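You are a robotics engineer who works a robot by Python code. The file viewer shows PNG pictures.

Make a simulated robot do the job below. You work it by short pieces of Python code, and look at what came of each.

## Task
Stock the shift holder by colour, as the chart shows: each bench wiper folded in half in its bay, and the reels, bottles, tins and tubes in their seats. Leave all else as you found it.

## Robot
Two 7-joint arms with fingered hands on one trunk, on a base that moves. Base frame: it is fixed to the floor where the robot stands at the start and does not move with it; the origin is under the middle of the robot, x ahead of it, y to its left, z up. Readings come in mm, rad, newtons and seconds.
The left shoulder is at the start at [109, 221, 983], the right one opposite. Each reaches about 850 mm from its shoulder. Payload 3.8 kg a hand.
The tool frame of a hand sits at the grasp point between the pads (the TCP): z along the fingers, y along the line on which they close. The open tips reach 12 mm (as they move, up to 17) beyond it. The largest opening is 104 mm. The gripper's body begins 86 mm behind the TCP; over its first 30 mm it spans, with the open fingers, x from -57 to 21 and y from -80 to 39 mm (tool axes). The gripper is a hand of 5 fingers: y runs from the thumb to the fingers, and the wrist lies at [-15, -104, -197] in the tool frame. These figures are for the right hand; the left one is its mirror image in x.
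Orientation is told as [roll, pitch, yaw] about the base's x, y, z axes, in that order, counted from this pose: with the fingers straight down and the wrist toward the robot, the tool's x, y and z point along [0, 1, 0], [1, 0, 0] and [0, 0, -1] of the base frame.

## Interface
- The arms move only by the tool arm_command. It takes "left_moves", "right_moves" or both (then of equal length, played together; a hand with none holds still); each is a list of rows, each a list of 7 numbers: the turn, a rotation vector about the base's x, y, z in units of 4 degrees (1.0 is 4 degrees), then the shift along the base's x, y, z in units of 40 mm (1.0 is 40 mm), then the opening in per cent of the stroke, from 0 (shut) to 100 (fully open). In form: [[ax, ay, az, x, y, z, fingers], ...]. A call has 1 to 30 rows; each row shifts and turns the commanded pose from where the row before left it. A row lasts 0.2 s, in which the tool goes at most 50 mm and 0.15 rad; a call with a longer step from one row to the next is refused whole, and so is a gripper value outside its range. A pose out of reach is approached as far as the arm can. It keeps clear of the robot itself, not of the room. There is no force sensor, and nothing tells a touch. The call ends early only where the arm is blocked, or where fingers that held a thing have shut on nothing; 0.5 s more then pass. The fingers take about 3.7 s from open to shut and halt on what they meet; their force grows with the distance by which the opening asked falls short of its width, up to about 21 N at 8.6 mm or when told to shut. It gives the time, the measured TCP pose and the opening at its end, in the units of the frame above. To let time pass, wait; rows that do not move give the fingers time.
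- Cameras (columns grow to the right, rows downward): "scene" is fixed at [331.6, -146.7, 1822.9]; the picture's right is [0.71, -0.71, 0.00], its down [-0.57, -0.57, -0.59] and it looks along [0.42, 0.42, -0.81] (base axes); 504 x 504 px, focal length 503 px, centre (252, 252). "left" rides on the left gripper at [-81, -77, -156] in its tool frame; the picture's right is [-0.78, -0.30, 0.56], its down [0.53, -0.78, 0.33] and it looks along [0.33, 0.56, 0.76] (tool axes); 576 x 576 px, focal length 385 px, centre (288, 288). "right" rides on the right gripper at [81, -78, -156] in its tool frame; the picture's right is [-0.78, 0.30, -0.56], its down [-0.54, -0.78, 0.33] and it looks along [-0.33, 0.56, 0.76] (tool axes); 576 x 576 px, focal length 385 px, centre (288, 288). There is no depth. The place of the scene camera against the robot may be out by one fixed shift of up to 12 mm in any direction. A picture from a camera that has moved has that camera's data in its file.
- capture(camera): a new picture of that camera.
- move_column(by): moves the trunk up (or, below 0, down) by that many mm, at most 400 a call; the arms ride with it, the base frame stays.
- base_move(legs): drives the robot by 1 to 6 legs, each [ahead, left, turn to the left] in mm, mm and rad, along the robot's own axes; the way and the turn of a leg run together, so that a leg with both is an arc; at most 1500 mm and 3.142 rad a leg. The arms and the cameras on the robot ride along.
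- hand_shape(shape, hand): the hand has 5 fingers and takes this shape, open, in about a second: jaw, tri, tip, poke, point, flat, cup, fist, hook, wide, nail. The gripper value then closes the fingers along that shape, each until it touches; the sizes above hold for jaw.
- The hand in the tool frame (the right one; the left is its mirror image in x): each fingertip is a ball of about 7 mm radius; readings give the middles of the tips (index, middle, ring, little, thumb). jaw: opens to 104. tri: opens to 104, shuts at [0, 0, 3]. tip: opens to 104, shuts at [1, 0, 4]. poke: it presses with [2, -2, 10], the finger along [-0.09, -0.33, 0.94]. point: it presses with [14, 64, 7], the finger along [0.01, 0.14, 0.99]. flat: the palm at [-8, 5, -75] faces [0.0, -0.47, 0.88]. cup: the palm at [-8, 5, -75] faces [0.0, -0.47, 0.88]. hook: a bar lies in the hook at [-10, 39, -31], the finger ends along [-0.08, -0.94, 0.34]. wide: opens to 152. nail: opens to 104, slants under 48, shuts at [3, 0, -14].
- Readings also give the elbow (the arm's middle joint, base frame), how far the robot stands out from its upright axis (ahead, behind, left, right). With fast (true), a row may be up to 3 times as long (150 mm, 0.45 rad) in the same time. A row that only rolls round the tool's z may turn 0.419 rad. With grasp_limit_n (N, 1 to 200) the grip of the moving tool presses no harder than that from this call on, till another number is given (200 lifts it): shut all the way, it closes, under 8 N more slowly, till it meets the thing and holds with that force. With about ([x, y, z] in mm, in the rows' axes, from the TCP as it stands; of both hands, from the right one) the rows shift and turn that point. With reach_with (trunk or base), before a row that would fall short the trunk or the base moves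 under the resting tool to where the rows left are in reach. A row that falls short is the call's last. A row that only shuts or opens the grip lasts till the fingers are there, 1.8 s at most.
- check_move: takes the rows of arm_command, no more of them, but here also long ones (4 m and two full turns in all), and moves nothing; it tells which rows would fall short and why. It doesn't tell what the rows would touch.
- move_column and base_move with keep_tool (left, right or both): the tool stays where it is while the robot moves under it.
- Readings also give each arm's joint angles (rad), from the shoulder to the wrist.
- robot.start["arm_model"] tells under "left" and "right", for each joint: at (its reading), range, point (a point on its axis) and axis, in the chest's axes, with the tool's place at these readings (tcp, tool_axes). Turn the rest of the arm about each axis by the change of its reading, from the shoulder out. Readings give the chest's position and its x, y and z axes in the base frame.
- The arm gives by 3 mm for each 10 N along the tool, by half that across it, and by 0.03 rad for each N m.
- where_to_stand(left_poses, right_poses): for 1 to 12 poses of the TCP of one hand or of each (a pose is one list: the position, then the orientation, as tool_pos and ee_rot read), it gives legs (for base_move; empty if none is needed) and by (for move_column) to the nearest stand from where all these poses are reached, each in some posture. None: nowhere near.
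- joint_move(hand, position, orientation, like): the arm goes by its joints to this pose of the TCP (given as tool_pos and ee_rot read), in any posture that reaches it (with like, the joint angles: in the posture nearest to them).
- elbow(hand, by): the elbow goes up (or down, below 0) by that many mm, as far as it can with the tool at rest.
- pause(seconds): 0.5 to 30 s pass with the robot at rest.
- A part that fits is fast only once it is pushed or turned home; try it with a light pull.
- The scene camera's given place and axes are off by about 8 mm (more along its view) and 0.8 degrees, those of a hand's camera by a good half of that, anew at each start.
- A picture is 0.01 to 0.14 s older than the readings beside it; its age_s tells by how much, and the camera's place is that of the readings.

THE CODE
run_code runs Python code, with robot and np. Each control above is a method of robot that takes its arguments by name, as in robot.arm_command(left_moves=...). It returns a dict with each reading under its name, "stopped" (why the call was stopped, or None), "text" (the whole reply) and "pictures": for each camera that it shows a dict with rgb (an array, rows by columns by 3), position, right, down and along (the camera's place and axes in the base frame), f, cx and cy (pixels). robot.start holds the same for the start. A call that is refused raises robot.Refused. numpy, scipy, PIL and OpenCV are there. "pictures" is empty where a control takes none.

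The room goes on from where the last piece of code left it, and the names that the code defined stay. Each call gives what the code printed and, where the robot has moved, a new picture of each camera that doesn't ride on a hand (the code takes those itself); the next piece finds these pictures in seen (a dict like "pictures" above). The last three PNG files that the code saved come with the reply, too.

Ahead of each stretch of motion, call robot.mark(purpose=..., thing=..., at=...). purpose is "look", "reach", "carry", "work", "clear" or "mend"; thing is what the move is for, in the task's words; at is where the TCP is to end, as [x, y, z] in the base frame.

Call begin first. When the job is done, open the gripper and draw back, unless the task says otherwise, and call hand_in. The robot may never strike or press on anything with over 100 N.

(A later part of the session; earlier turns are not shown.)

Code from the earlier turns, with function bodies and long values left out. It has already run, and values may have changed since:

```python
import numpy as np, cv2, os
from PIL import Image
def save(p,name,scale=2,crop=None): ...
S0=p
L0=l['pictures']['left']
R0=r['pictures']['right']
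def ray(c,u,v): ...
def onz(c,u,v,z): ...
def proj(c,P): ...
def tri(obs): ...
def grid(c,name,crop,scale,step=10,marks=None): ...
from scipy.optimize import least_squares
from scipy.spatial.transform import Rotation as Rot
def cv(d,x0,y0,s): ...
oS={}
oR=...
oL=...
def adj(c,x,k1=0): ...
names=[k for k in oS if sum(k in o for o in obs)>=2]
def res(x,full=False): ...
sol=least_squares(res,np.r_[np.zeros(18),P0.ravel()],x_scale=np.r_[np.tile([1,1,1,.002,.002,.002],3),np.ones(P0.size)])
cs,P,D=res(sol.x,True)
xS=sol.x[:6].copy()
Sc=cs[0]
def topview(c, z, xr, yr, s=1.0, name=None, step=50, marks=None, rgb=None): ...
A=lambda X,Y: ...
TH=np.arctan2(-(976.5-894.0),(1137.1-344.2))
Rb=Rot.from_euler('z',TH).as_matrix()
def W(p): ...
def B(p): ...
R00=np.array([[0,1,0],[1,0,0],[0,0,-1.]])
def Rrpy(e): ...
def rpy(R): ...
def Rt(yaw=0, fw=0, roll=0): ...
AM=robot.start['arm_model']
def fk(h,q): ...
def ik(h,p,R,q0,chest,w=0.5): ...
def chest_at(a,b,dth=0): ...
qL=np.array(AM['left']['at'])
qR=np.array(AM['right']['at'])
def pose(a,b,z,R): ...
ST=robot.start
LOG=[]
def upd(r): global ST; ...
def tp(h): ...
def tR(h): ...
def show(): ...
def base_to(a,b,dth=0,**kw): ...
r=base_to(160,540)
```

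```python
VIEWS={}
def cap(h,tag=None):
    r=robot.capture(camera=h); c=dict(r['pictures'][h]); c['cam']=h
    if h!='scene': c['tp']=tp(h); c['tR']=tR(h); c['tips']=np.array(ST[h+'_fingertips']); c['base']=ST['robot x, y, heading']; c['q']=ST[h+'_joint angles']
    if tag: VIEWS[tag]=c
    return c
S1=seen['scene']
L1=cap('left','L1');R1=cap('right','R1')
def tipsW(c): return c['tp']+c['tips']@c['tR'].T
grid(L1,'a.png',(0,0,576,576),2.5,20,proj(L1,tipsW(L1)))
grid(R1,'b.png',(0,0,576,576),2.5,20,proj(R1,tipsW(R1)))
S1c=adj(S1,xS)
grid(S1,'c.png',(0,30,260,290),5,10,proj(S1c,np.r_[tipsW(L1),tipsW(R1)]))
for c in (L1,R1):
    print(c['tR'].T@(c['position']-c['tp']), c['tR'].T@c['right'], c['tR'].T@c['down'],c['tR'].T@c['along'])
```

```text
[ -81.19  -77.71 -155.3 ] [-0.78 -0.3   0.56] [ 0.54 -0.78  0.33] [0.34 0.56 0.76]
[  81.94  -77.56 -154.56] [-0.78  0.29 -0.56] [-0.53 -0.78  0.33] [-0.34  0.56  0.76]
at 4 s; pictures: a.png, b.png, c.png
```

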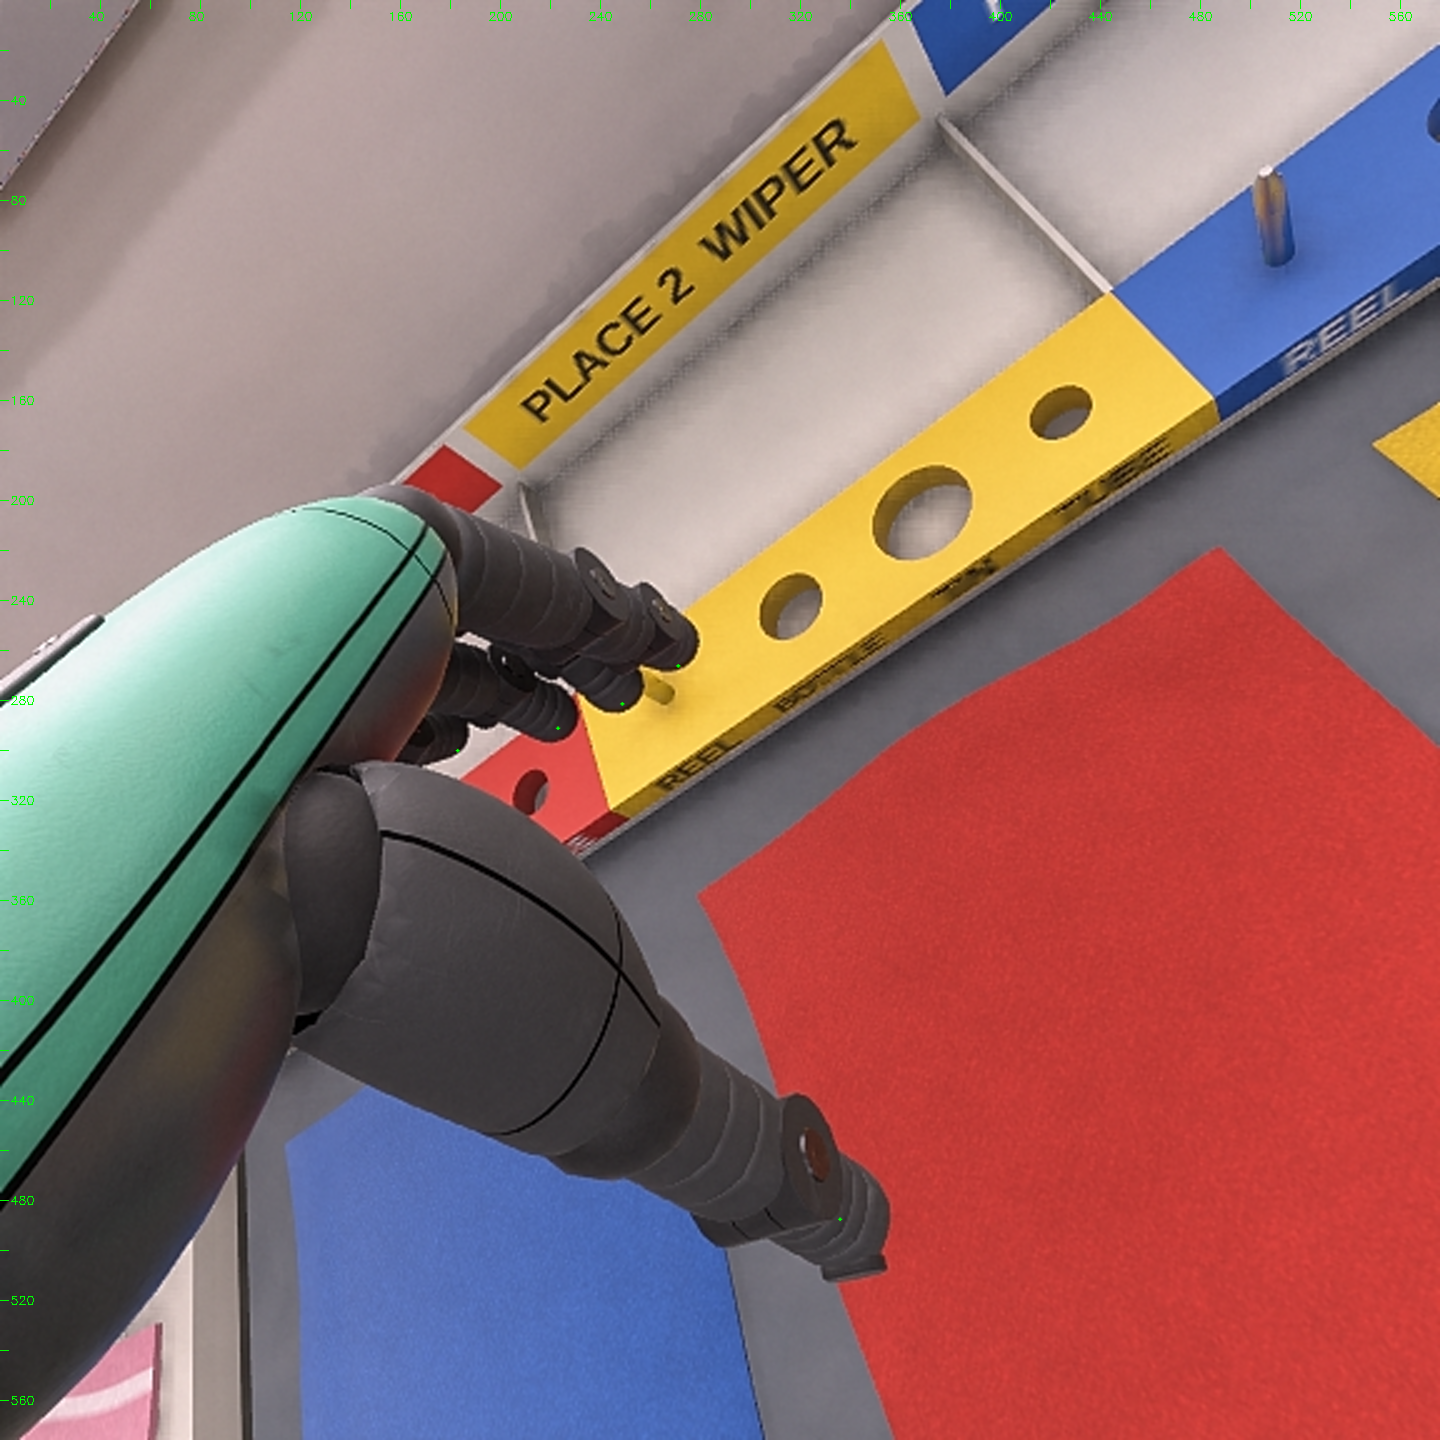

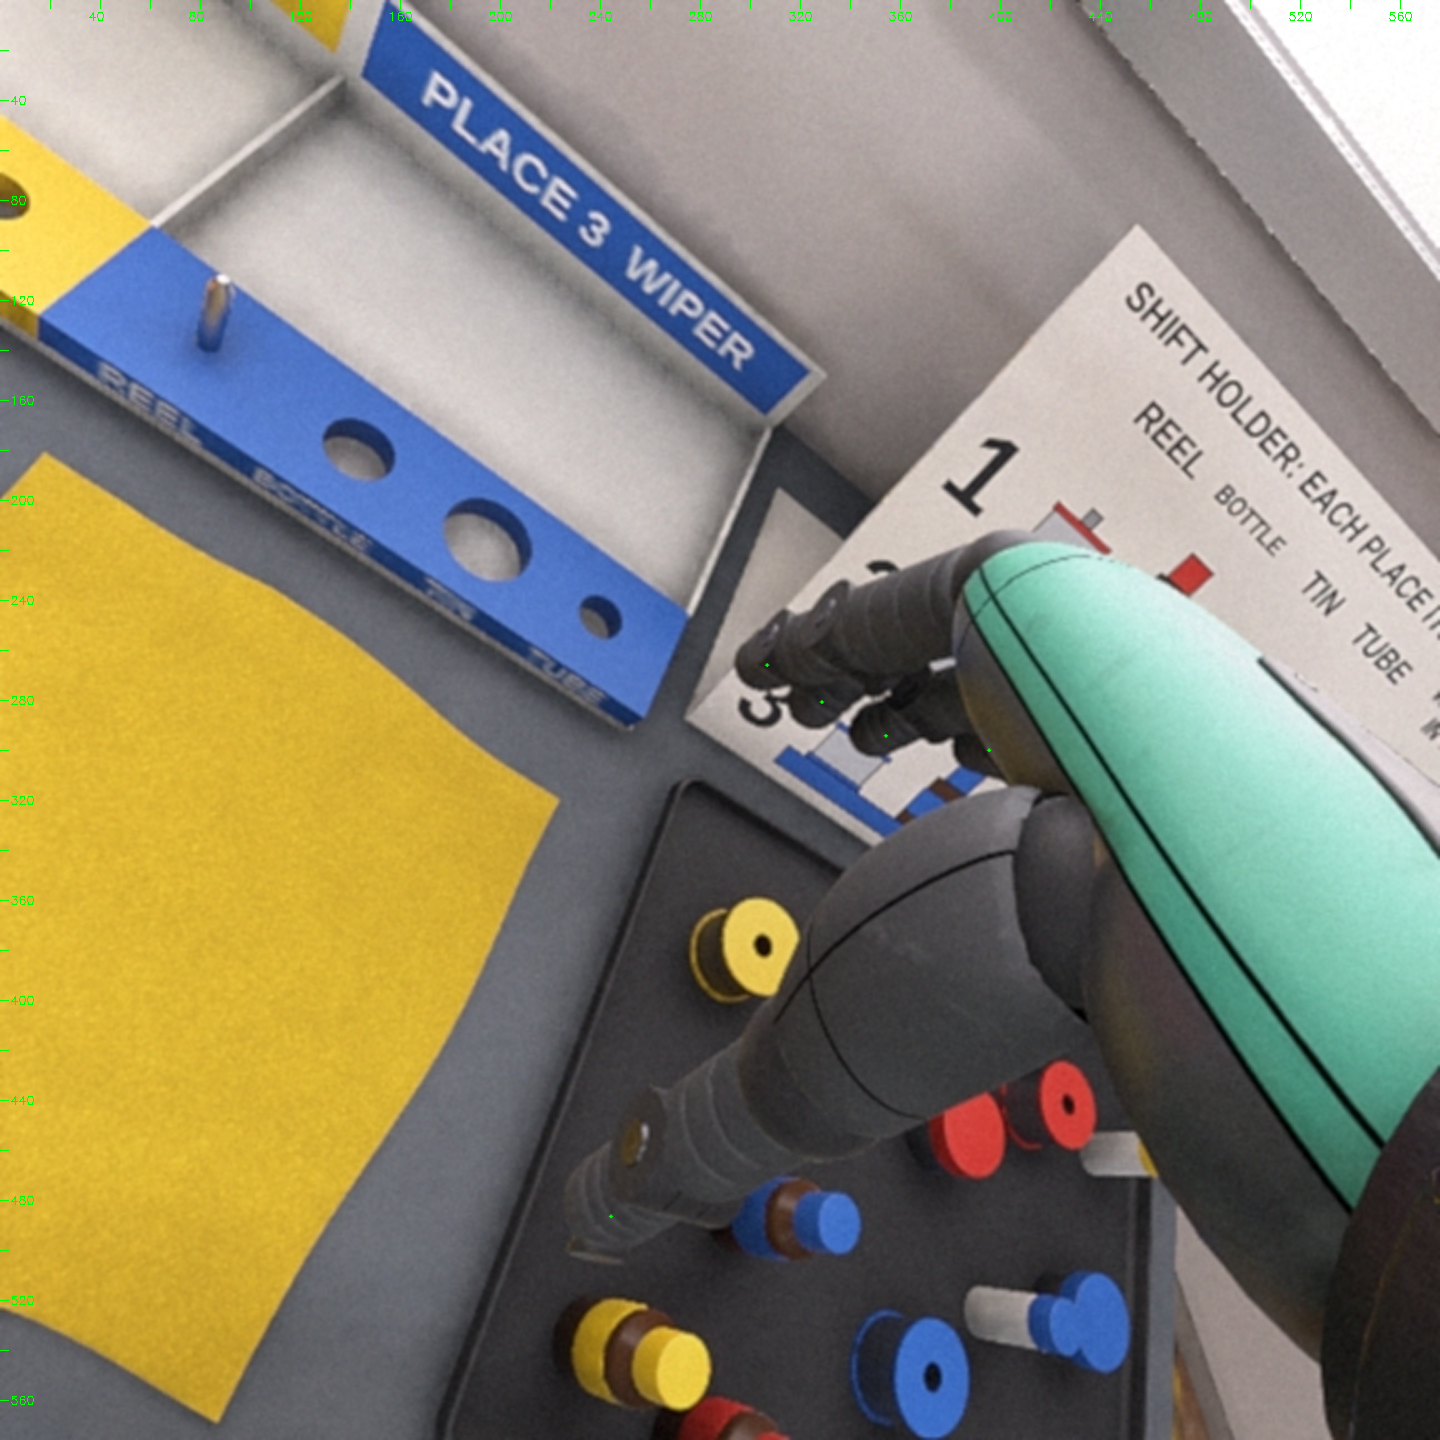

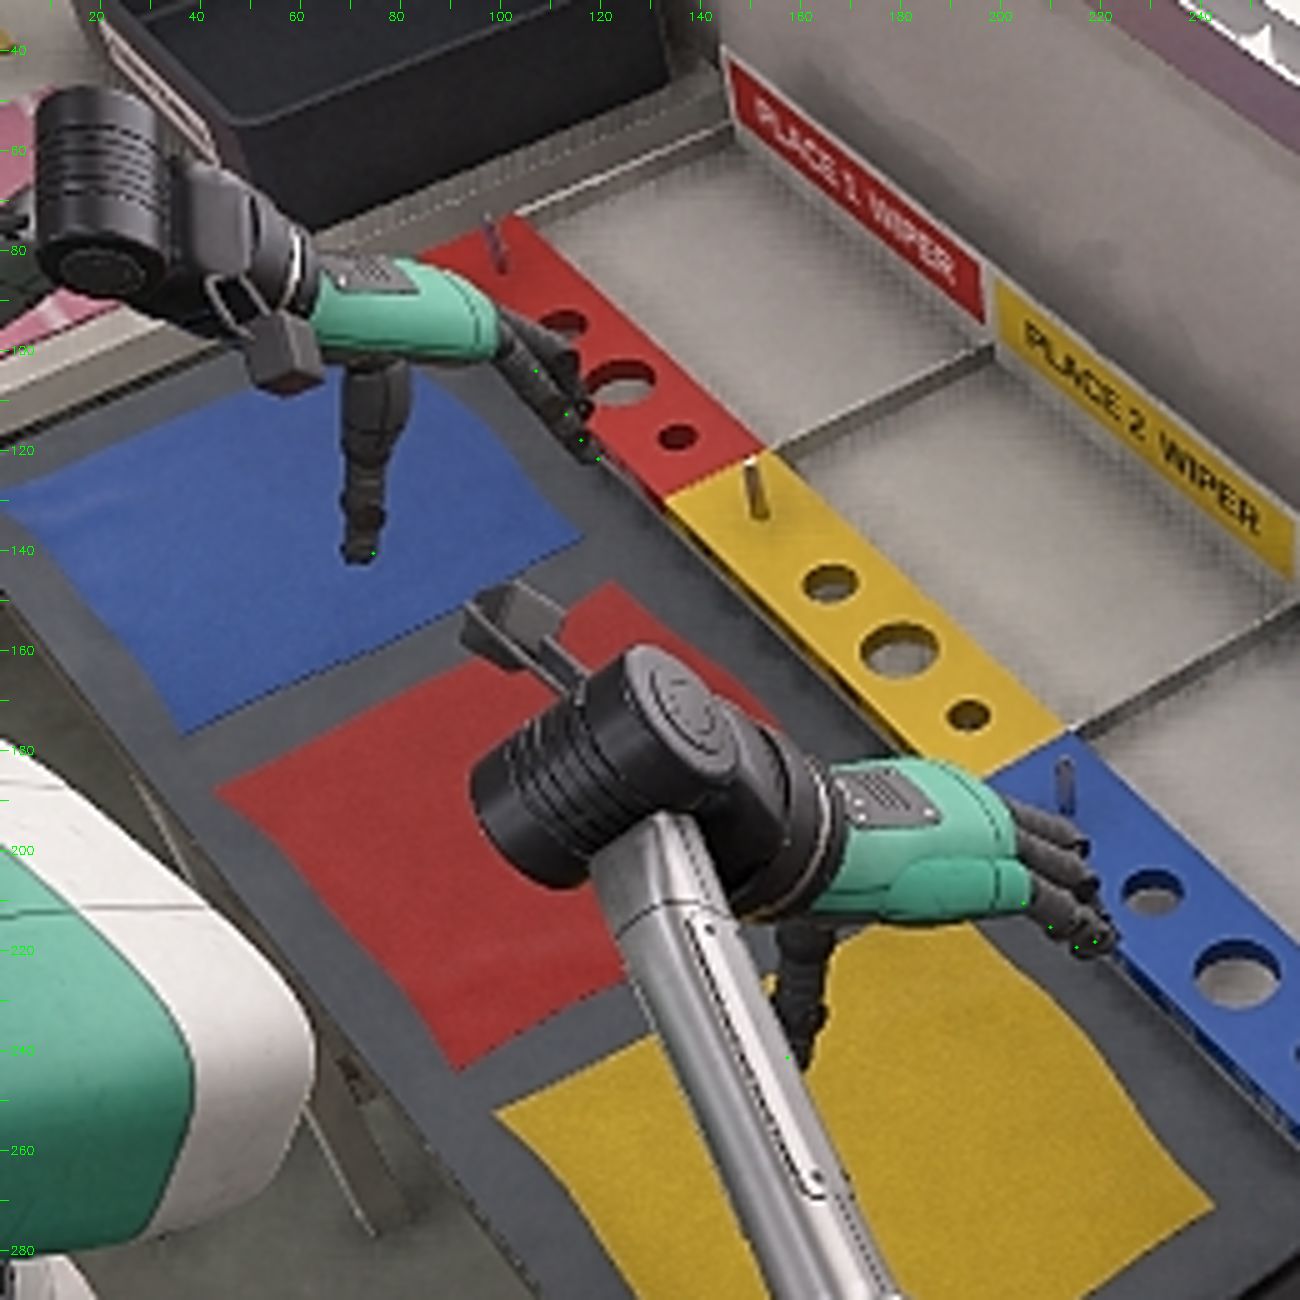

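```python
S0['cam']='scene';L0['cam']='left';R0['cam']='right'
VIEWS.update(S0=S0,L0=L0,R0=R0)
oS.update(cv(dict(h_ytube=(802,799),h_ytin=(719,720),h_ybot=(637,639),h_bbot=(1023,1009),bpFL=(925,816),bpNL=(792,890),ypNL=(438,540),ycFL=(765,1000),rcFR=(685,930),rcFL=(374,635),bcFL=(86,334),ylTR=(1195,577),ylBR=(1194,641),blBL=(1211,655),rlBR=(825,332)),60,40,6))
oL.update(cv(dict(blTR=(402,179),blBR=(493,292)),150,0,5))
oL1=cv(dict(h_ytube=(1061,412),h_ytin=(922,512),h_ybot=(791,606),pin_b=(1267,171),bpFL=(1112,291),bpNL=(1214,398),ypNL=(610,809),ylTR=(882,39),ylBR=(920,116),blBL=(946,96),rlBR=(502,486),ycFL=(1373,444),rcFR=(1219,546),rcFL=(698,894),bcFL=(286,1144)),0,0,2.5)
oR1=cv(dict(h_bbot=(358,449),h_btin=(487,539),h_btube=(600,616),pin_b=(223,279),bpFL=(153,225),bpNL=(39,316),bpFR=(689,615),bpNR=(641,716),blBL=(361,75),blTR=(811,372),blBR=(768,416),ylBR=(334,52),ycFL=(45,452),ycFR=(559,799),ycNR=(218,1423),yreel=(763,944),rreel=(1068,1104),breel=(932,1377),bbot=(838,1222),ybot=(680,1369),chBL=(684,717),bbBL=(773,760),bbTL=(788,744)),0,0,2.5)
OBS=dict(S0=oS,L0=oL,R0=oR,L1=oL1,R1=oR1)
def camR(c):
    M=np.c_[c['right'],c['down'],c['along']]; u,_,vt=np.linalg.svd(M); return u@vt
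def adjc(c,m,e=np.zeros(6)):
    # m: mount error in camera axes; e: world error about the camera
    Rc=camR(c); Rn=Rot.from_rotvec(e[3:]).as_matrix()@Rc@Rot.from_rotvec(m[3:]).as_matrix()
    d=dict(c); d['position']=np.array(c['position'])+Rc@m[:3]+e[:3]; d['right'],d['down'],d['along']=Rn.T
    return d
groups=[['yreel','rreel','breel'],['ytin','rtin','btin'],['rtube','btube','ytube'],['bbot','ybot','rbot'],['h_btube','h_btin','h_bbot','h_ytube','h_ytin','h_ybot','bpFR','bpNR','bpFL','bpNL','ypNL'],['ycFR','ycNR','ycFL','rcFR','rcFL','bcFL'],['chBL','chBR'],['bbBL','bbBR'],['ybBL','ybBR'],['bbTL','bbTR'],['ylBR','blBL','rlBR','blBR']]
def BA():
    vs=list(OBS); allk=sorted({k for o in OBS.values() for k in o}); names=[k for k in allk if sum(k in o for o in OBS.values())>=2]
    P0=np.array([tri([(VIEWS[v],*OBS[v][k]) for v in vs if k in OBS[v]])[0] for k in names])
    hv=[v for v in vs if VIEWS[v]['cam']!='scene']; n0=18+6*len(hv)
    idx={v:[j for j,k in enumerate(names) if k in OBS[v]] for v in vs}; uv={v:np.array([OBS[v][names[j]] for j in idx[v]]) for v in vs}
    ci=dict(scene=0,left=1,right=2)
    def cams(x):
        return {v:adjc(VIEWS[v],x[6*ci[VIEWS[v]['cam']]:][:6],x[18+6*hv.index(v):][:6] if v in hv else np.zeros(6)) for v in vs}
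    def res(x):
        C=cams(x);P=x[n0:].reshape(-1,3); r=[((proj(C[v],P[idx[v]])-uv[v])/0.4).ravel() for v in vs]
        r+=[x[0:3]/10,x[3:6]/0.010]
        for i in (1,2): r+=[x[6*i:6*i+3]/3.5,x[6*i+3:6*i+6]/0.006]
        for i in range(len(hv)): r+=[x[18+6*i:][:3]/2.5,x[21+6*i:][:3]/0.005]
        for g in groups:
            z=P[[names.index(k) for k in g if k in names],2]; r.append((z-z.mean())/0.5)
        return np.concatenate(r)
    s=least_squares(res,np.r_[np.zeros(n0),P0.ravel()],x_scale=np.r_[np.tile([1,1,1,.002,.002,.002],n0//6),np.ones(P0.size)])
    C=cams(s.x);P=s.x[n0:].reshape(-1,3)
    print('chi2',2*s.cost,len(s.fun)-len(s.x))
    for i,n in enumerate(['scene','left','right']+hv): print(n,s.x[6*i:][:3],np.degrees(s.x[6*i+3:][:3]))
    for v in vs:
        e=np.linalg.norm(proj(C[v],P[idx[v]])-uv[v],axis=1); print(v,'rms',e.mean().round(2),[(names[idx[v][i]],e[i].round(1)) for i in np.where(e>0.8)[0]])
    return C,dict(zip(names,P)),s.x
C,PT,xx=BA()
MNT=dict(scene=xx[:6],left=xx[6:12],right=xx[12:18])
for k,v in PT.items(): print(k,B(v))
```

```text
chi2 81.87139769240228 148
scene [ 1.32  4.72 14.21] [-0.47  1.    0.  ]
left [-0.27  3.04  4.54] [-0.33 -0.   -0.2 ]
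right [ 6.04  0.7  -3.84] [0.22 0.32 0.37]
L0 [ 0.28  1.07 -2.17] [-0.07 -0.05  0.11]
R0 [ 0.15 -1.51  1.49] [ 0.01 -0.18 -0.07]
L1 [-0.07  0.65 -0.03] [0.08 0.18 0.12]
R1 [-0.61 -0.35  1.6 ] [-0.01 -0.15 -0.11]
S0 rms 0.24 [('ylTR', np.float64(1.2))]
L0 rms 0.2 []
R0 rms 0.11 []
L1 rms 0.19 []
R1 rms 0.23 []
bbBL [848.85 310.49 814.51]
bbBR [848.39  76.1  814.48]
bbTL [855.78 310.36 825.03]
bbTR [854.82  76.27 824.99]
bbot [635.25 255.   879.32]
bcFL [ 772.2  1252.38  804.73]
bcTL [882.09 227.25 870.15]
bcTR [881.02 209.56 870.42]
blBL [1054.76  677.75  829.37]
blBR [1053.74  397.68  829.92]
blTR [1052.97  398.23  874.56]
bpFL [891.17 684.68 824.24]
bpFR [889.82 390.82 824.23]
bpNL [819.77 685.09 823.94]
bpNR [819.39 392.22 823.78]
brBL [851.87  55.04 819.62]
brBR [851.42 -38.34 818.63]
brTL [874.28  54.39 860.32]
brTR [874.7  -38.6  859.88]
breel [603.62 150.76 836.38]
btTL [864.39 176.99 838.37]
btTR [864.43 138.23 838.01]
btin [656.42  41.15 837.3 ]
btube [642.34  95.96 859.19]
chBL [847.19 363.51 804.12]
chBR [846.03 -57.28 804.14]
h_bbot [855.06 566.85 824.16]
h_btin [855.02 498.56 824.08]
h_btube [855.18 433.62 824.16]
h_ybot [855.83 860.15 824.24]
h_ytin [855.53 791.83 824.3 ]
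h_ytube [855.55 726.96 824.31]
pin_b [854.99 638.08 864.78]
rbBR [925.33  75.79 946.43]
rbTR [931.08  75.93 958.37]
rbot [553.87 251.68 879.21]
rcFL [769.6  960.45 804.79]
rcFR [778.32 712.18 804.66]
rlBR [1055.63  986.92  829.47]
rrBL [928.09  54.15 951.87]
rreel [752.61  79.2  836.27]
rtin [711.82 147.   837.28]
rtube [650.53 303.07 859.25]
ybBL [887.96 310.67 879.86]
ybBR [887.13  76.1  879.91]
ybTL [893.88 310.3  891.87]
ybTR [892.52  75.85 892.24]
ybot [571.66 306.9  878.79]
ycFL [780.3  655.65 804.73]
ycFR [767.02 406.98 804.39]
ycNR [515.03 422.63 805.03]
ylBR [1055.12  692.5   829.75]
ylTR [1055.81  691.81  872.65]
ypNL [820.69 979.73 824.14]
yrBL [889.82  54.59 885.62]
yrTL [912.84  54.31 926.37]
yreel [741.03 296.97 836.22]
ytin [736.3  224.03 837.34]
ytube [747.92  20.75 859.16]
at 4 s; pictures: none, as the robot has not moved
```

```python
def cc(c,e=np.zeros(6)): return adjc(c,MNT[c['cam']],e)
def benchcam(c):
    d=dict(c)
    for k in('position','right','down','along'): d[k]=Rb.T@np.array(c[k])
    return d
def cmask(im,col):
    f=im.astype(float)+1; r,g,b=f[...,0],f[...,1],f[...,2]
    if col=='y': return (r>1.8*b)&(g>1.5*b)&(r<1.6*g)&(r>70)
    if col=='r': return (r>1.7*g)&(r>1.7*b)&(r>60)
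    if col=='b': return (b>1.5*r)&(b>1.2*g)&(b>60)
T=topview(benchcam(C['S0']),804.7,(480,1100),(350,1320),1.5,'top.png')
for col,(b0,b1) in dict(y=(390,690),r=(690,985),b=(985,1290)).items():
    m=cmask(T,col); A_=1100-(np.arange(m.shape[0])+.5)/1.5; B_=1320-(np.arange(m.shape[1])+.5)/1.5
    m&=(A_[:,None]<800)&(B_[None]>b0)&(B_[None]<b1)
    i=np.argmin(abs(A_-647)); bs=B_[m[i]]; print(col,'b range at mid',bs.min().round(1),bs.max().round(1))
    for b in np.linspace(bs.min()+12,bs.max()-12,7):
        j=np.argmin(abs(B_-b)); a=A_[m[:,j]]; print('  ',b.round(),a.min().round(1),a.max().round(1),((a.min()+a.max())/2).round(1))
CMD={}
def sync(hs=('left','right')):
    for h in hs: CMD[h]=[B(tp(h)),Rb.T@tR(h),CMD[h][2] if h in CMD else 100.]
def RB(yaw=0,fw=0,roll=0): return Rot.from_euler('z',yaw,degrees=True).as_matrix()@Rot.from_euler('y',-fw,degrees=True).as_matrix()@Rot.from_euler('x',roll,degrees=True).as_matrix()@R00
def plan(way,v=45,blend=40,wmax=0.13,ease=1.5,start=None):
    """way: {hand:[(p,R,g),...]} in bench frame (None keeps the last); v: mm per row, one value or one per leg"""
    hs=list(way); K=len(way[hs[0]]); v=np.broadcast_to(v,(K,)).astype(float); bl=np.broadcast_to(blend,(K,)).astype(float)
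    X={}
    for h in hs:
        p,R,g=(start or CMD)[h]; R0=R; rows=[np.r_[p,0,0,0,g]]
        for w in way[h]:
            p=p if w[0] is None else np.array(w[0],float); R=R if w[1] is None else w[1]; g=g if w[2] is None else w[2]
            rows.append(np.r_[p,Rot.from_matrix(R@R0.T).as_rotvec(),g])
        X[h]=np.array(rows)
    Z=np.hstack([X[h] for h in hs]); ln=np.max([np.linalg.norm(np.diff(X[h][:,:3],axis=0),axis=1) for h in hs],axis=0)+1e-6
    pts=[Z[0]];vv=[];n=60;cur=Z[0]
    for k in range(K):
        if k<K-1:
            f0=min(.5 if k>0 else .9,bl[k]/ln[k]); f1=min(.5 if k<K-2 else .9,bl[k]/ln[k+1])
            a=Z[k+1]+(Z[k]-Z[k+1])*f0; b=Z[k+1]+(Z[k+2]-Z[k+1])*f1
        else: a=Z[-1]
        for t in np.linspace(0,1,n+1)[1:]: pts.append(cur+(a-cur)*t); vv.append(v[k])
        if k<K-1:
            for t in np.linspace(0,1,n+1)[1:]: pts.append((1-t)**2*a+2*t*(1-t)*Z[k+1]+t*t*b); vv.append(v[k]*(1-t)+v[k+1]*t)
            cur=b
    pts=np.array(pts);vv=np.array(vv);d=np.diff(pts,axis=0)
    cost=np.max([np.maximum(np.linalg.norm(d[:,7*i:7*i+3],axis=1)/vv,np.linalg.norm(d[:,7*i+3:7*i+6],axis=1)/wmax) for i in range(len(hs))],axis=0)+1e-9
    cum=np.r_[0,np.cumsum(cost)]; N=max(1,int(np.ceil(cum[-1]+(ease if cum[-1]>1 else 0))))
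    t=np.linspace(0,N,N*20+1); e=min(max(ease,1e-3),N/2); sp=np.minimum(1,np.minimum(t,N-t)/e); s=np.r_[0,np.cumsum((sp[1:]+sp[:-1])/2)]; s=s[::20]/s[-1]*cum[-1]
    Q=np.array([np.interp(s,cum,pts[:,j]) for j in range(pts.shape[1])]).T
    out={}
    for i,h in enumerate(hs):
        R0=(start or CMD)[h][1]; out[h]=[(q[7*i:7*i+3],Rot.from_rotvec(q[7*i+3:7*i+6]).as_matrix()@R0,float(np.clip(q[7*i+6],0,100))) for q in Q[1:]]
    return out
def torows(h,seq):
    p,R,g=CMD[h]; rows=[]
    for p2,R2,g2 in seq:
        rows.append([float(x) for x in np.r_[np.degrees(Rb@Rot.from_matrix(R2@R.T).as_rotvec())/4,Rb@(p2-p)/40,g2]]); p,R=p2,R2
    return rows
def chk(seqs):
    r=robot.check_move(**{h+'_moves':torows(h,s) for h,s in seqs.items()}); print(len(next(iter(seqs.values()))),'rows:',r['text']); return r
def run(seqs,quiet=False,**kw):
    N=len(next(iter(seqs.values())))
    for i in range(0,N,30):
        part={h:s[i:i+30] for h,s in seqs.items()}
        r=upd(robot.arm_command(**{h+'_moves':torows(h,s) for h,s in part.items()},**kw))
        for h,s in part.items(): CMD[h]=[np.array(s[-1][0]),s[-1][1],s[-1][2]]
        ex=[ln for ln in r['text'].split('\n') if not any(ln.startswith(k) for k in('time','left_','right_','trunk travel','robot x','stands out','chest'))]
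        if ex: print('NOTE',ex)
        if r.get('stopped'): break
    if not quiet:
        for h in seqs: print(h,'at',B(tp(h)),'err',B(tp(h))-CMD[h][0],'rot',np.degrees(Rot.from_matrix(Rb.T@tR(h)@CMD[h][1].T).as_rotvec()),'w',ST[h+'_width'],'t',ST['time'])
    return r
def mark(purpose,thing,p): robot.mark(purpose=purpose,thing=thing,at=[round(float(v),1) for v in W(p)])
sync()
sq=plan(dict(left=[([654,644,850],RB(-8),45)],right=[([641,437,850],RB(8),45)]))
chk(sq)
sq=plan(dict(left=[([654,644,850],RB(0),45)],right=[([641,437,850],RB(0),45)]))
chk(sq);
```

```text
y b range at mid 406.3 663.0
   418.0 557.7 767.7 662.7
   457.0 519.7 767.7 643.7
   496.0 525.7 777.0 651.3
   535.0 601.0 781.0 691.0
   573.0 574.3 780.3 677.3
   612.0 549.0 779.0 664.0
   651.0 529.7 778.3 654.0
r b range at mid 701.0 953.7
   713.0 527.0 777.0 652.0
   751.0 530.3 775.0 652.7
   789.0 530.3 777.7 654.0
   827.0 527.7 780.3 654.0
   865.0 528.3 777.7 653.0
   904.0 527.0 772.3 649.7
   942.0 519.7 769.7 644.7
b b range at mid 993.7 1248.3
   1006.0 523.7 775.7 649.7
   1044.0 528.3 775.0 651.7
   1083.0 529.0 777.7 653.3
   1121.0 527.7 781.7 654.7
   1159.0 528.3 779.0 653.7
   1198.0 527.7 774.3 651.0
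   1236.0 522.3 772.3 647.3
8 rows: every row is in reach
left fingertips at the last pose, as now bent (base frame): [[772.0, 553.0, 848.0], [777.0, 569.0, 847.0], [781.0, 584.0, 851.0], [782.0, 601.0, 870.0], [659.0, 587.0, 848.0]]
right fingertips at the last pose, as now bent (base frame): [[740.0, 376.0, 848.0], [742.0, 359.0, 847.0], [743.0, 342.0, 851.0], [741.0, 327.0, 870.0], [624.0, 366.0, 849.0]]
8 rows: every row is in reach
left fingertips at the last pose, as now bent (base frame): [[774.0, 561.0, 848.0], [776.0, 578.0, 847.0], [779.0, 593.0, 851.0], [778.0, 610.0, 870.0], [658.0, 579.0, 848.0]]
right fingertips at the last pose, as now bent (base frame): [[741.0, 368.0, 848.0], [740.0, 351.0, 847.0], [738.0, 334.0, 851.0], [735.0, 319.0, 870.0], [624.0, 374.0, 849.0]]
at 4 s; pictures: scene, top.png
```

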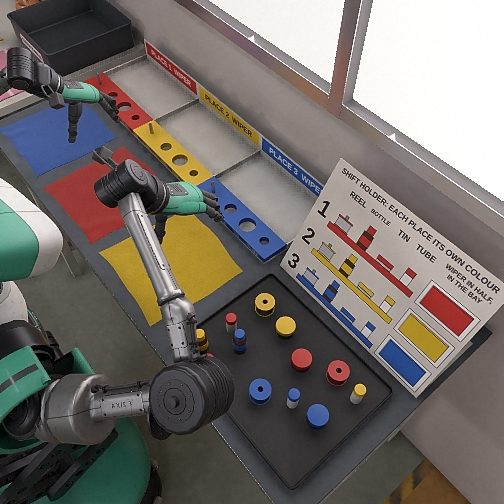

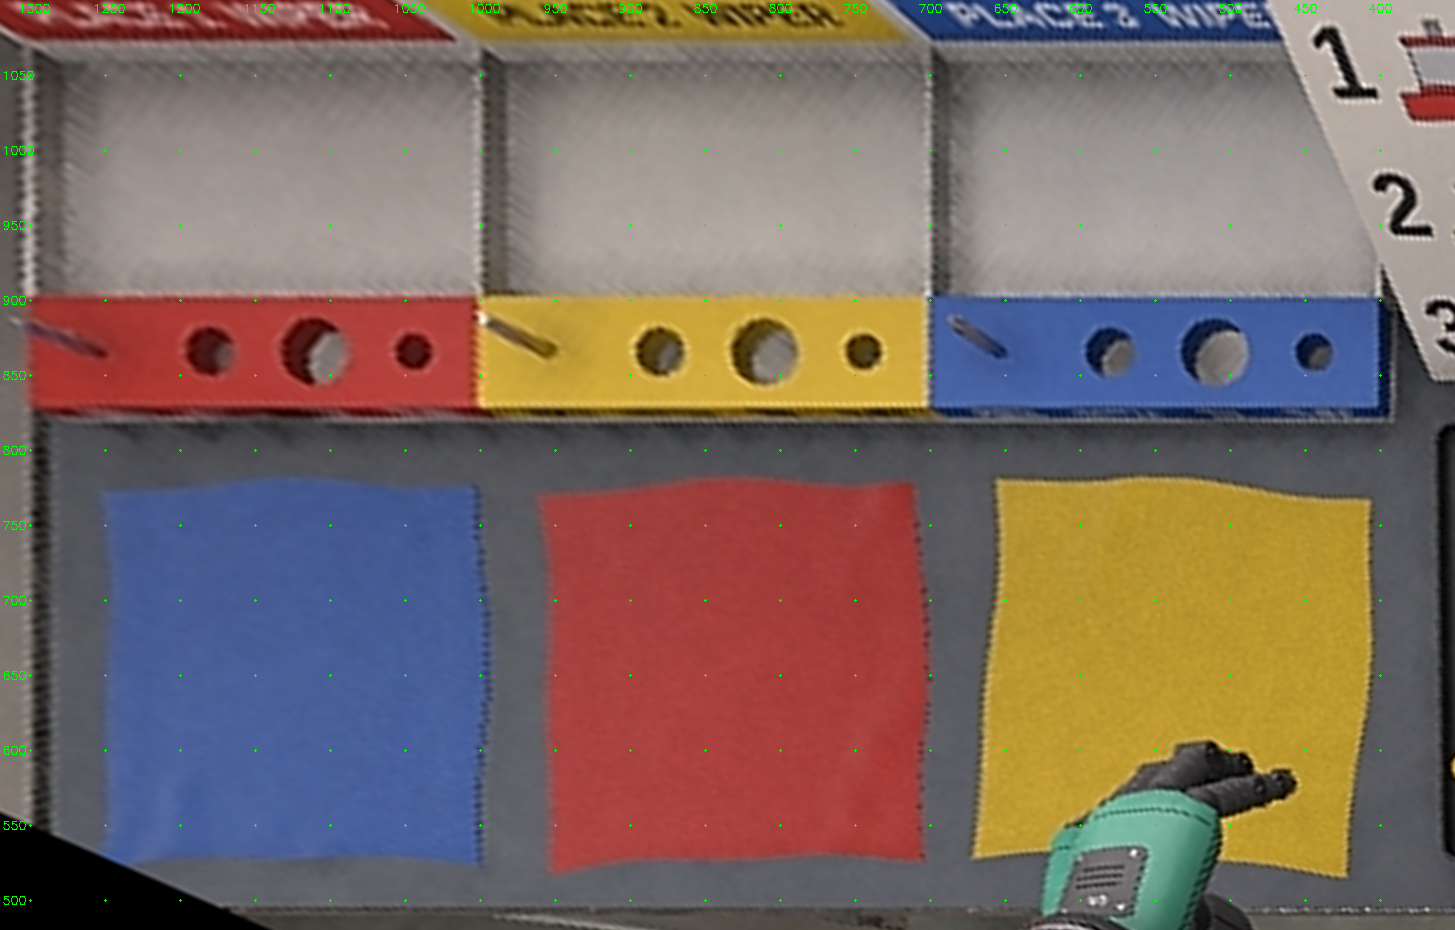

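```python
mark('reach','yellow wiper',[654,644,835])
for h in('left','right'):
    r=upd(robot.hand_shape(shape='tri',hand=h)); print(ST[h+'_fingertips'],ST[h+'_width'])
sq=plan(dict(left=[([654,644,880],RB(-8),50),([654,644,835],None,46)],right=[([641.5,428,880],RB(2),50),([641.5,428,835],None,46)]),v=[42,25])
run(sq); show()
for h in('left','right'): print(ST[h+'_fingertips'])
L2=cap('left','L2');R2=cap('right','R2')
grid(L2,'a.png',(0,0,576,576),2,20,proj(cc(L2),tipsW(L2)))
grid(R2,'b.png',(0,0,576,576),2,20,proj(cc(R2),tipsW(R2)));
```

```text
[[-8.1, 57.9, 2.7], [9.1, 59.0, 3.7], [24.5, -6.5, -51.7], [37.3, -10.2, -56.0], [0.1, -59.5, 2.7]] 102.0
[[8.0, 58.2, 3.6], [-9.0, 58.8, 4.3], [-25.3, -7.4, -50.6], [-36.8, -9.4, -55.2], [-0.2, -58.6, 2.0]] 102.2
NOTE ["left joints allow a turn about the tool's z of: [4.014, -2.269]", "right joints allow a turn about the tool's z of: [5.236, -0.873]"]
left at [653.16 643.95 835.5 ] err [-0.84 -0.05  0.5 ] rot [ 0.11 -0.02  0.13] w 46.4 t 7.7
right at [641.57 427.79 834.9 ] err [ 0.07 -0.21 -0.1 ] rot [ 0.29  0.01 -0.07] w 49.2 t 7.7
t 7.7 base [161.12 545.4 ] 0.15
left [653.16 643.95 835.5 ] [ 0.11  0.   -7.87] w 46.4 q [ 1.67  0.91 -1.14  2.33  1.   -1.61  1.15] el [466. 978. 943.]
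right [641.57 427.79 834.9 ] [0.29 0.   1.93] w 49.2 q [ 2.19  0.99 -1.65  2.38 -2.    1.43 -1.75] el [ 445.   92. 1028.]
[[-9.6, 29.1, 3.9], [8.9, 29.8, 4.0], [25.2, -6.8, -55.5], [36.8, -7.7, -62.4], [-0.3, -30.1, 2.9]]
[[7.9, 32.8, 3.7], [-9.0, 30.8, 3.7], [-25.4, -7.2, -54.9], [-36.3, -7.9, -62.2], [-0.2, -32.9, 3.3]]
at 8 s; pictures: scene, a.png, b.png
```

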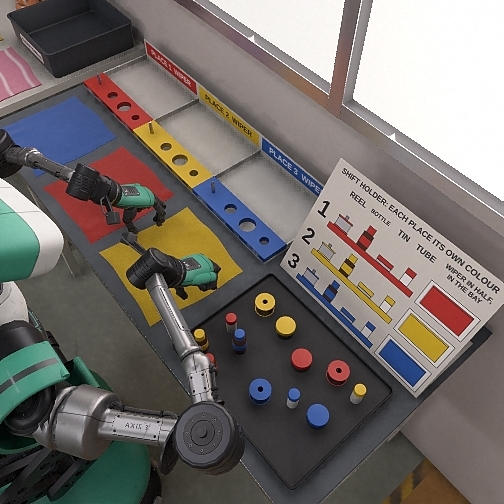

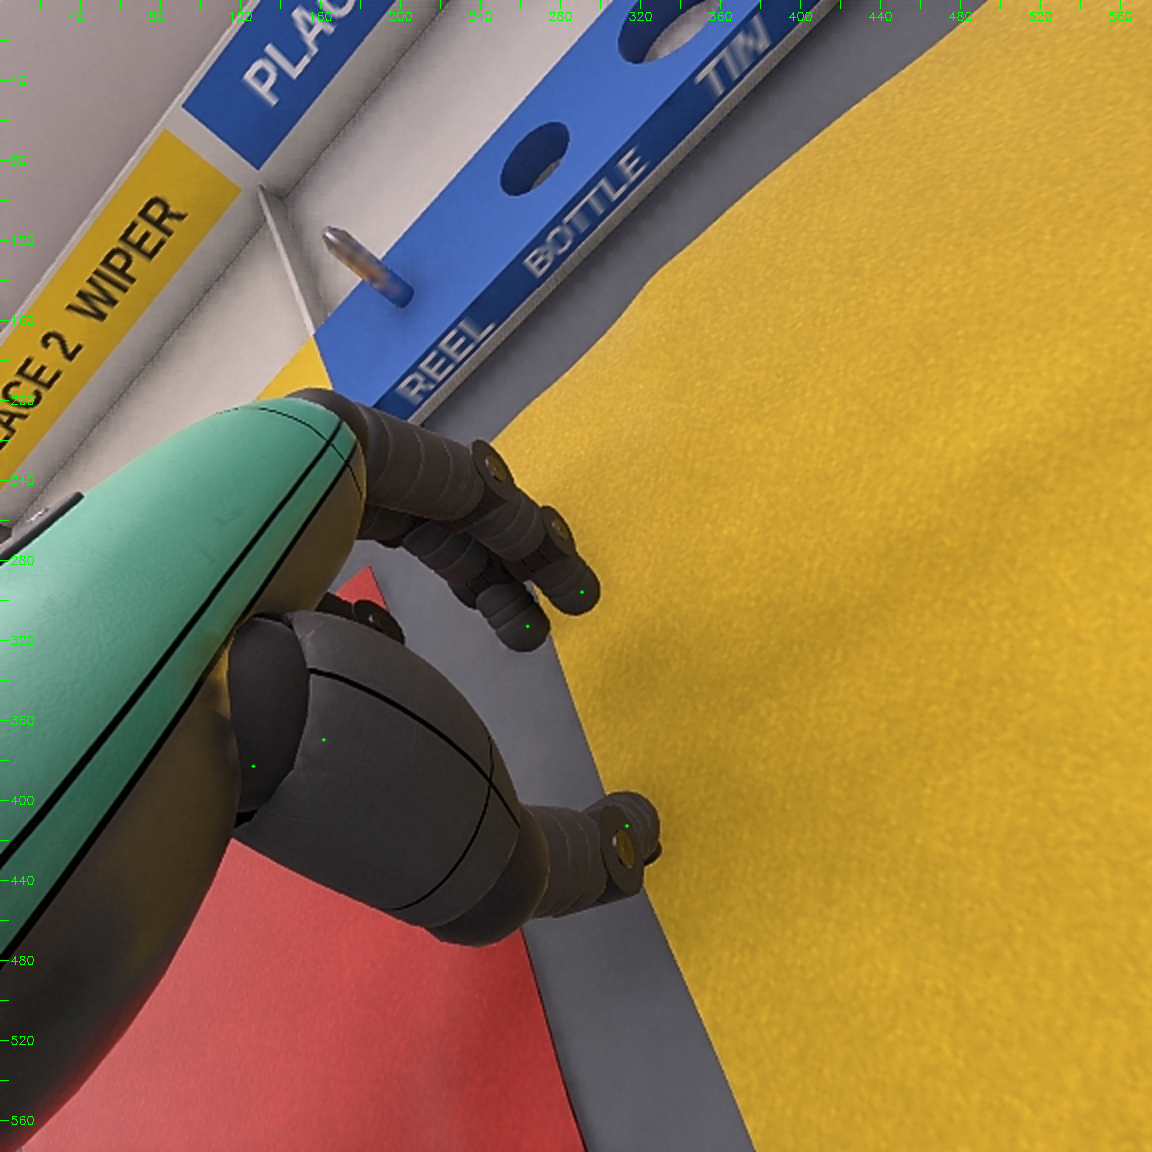

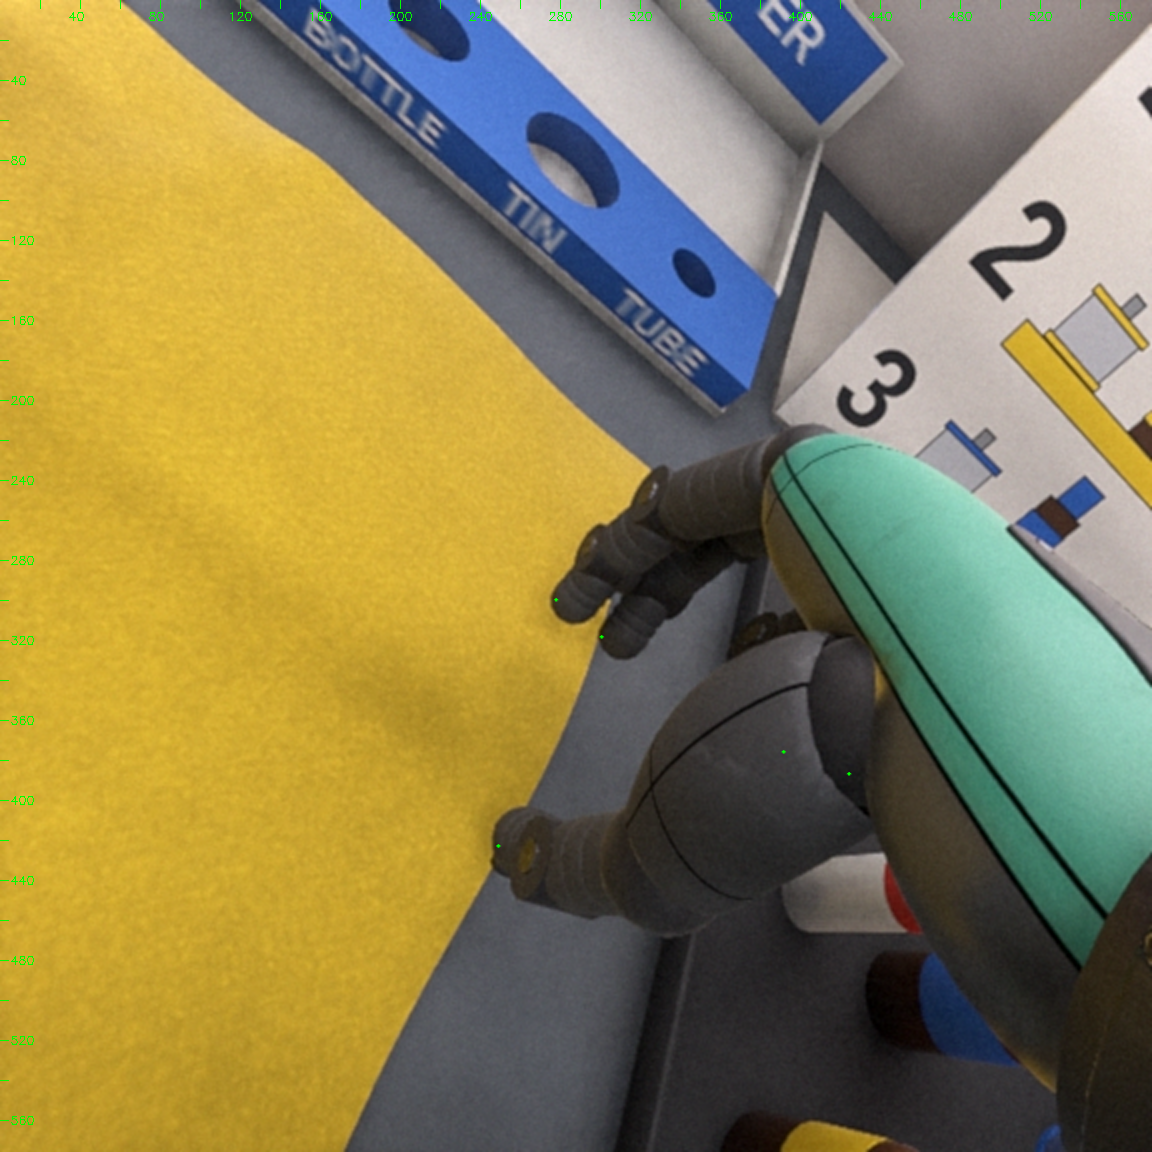

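```python
def cat(ims,name): Image.fromarray(np.hstack(ims)).save(name)
cat([grid(L2,'t.png',(220,260,350,460),6),grid(R2,'t.png',(230,260,360,460),6)],'a.png')
cat([grid(L1,'t.png',(200,220,300,310),7),grid(R1,'t.png',(280,220,380,310),7)],'b.png')
os.remove('t.png')
```

```text
at 8 s; pictures: a.png, b.png
```

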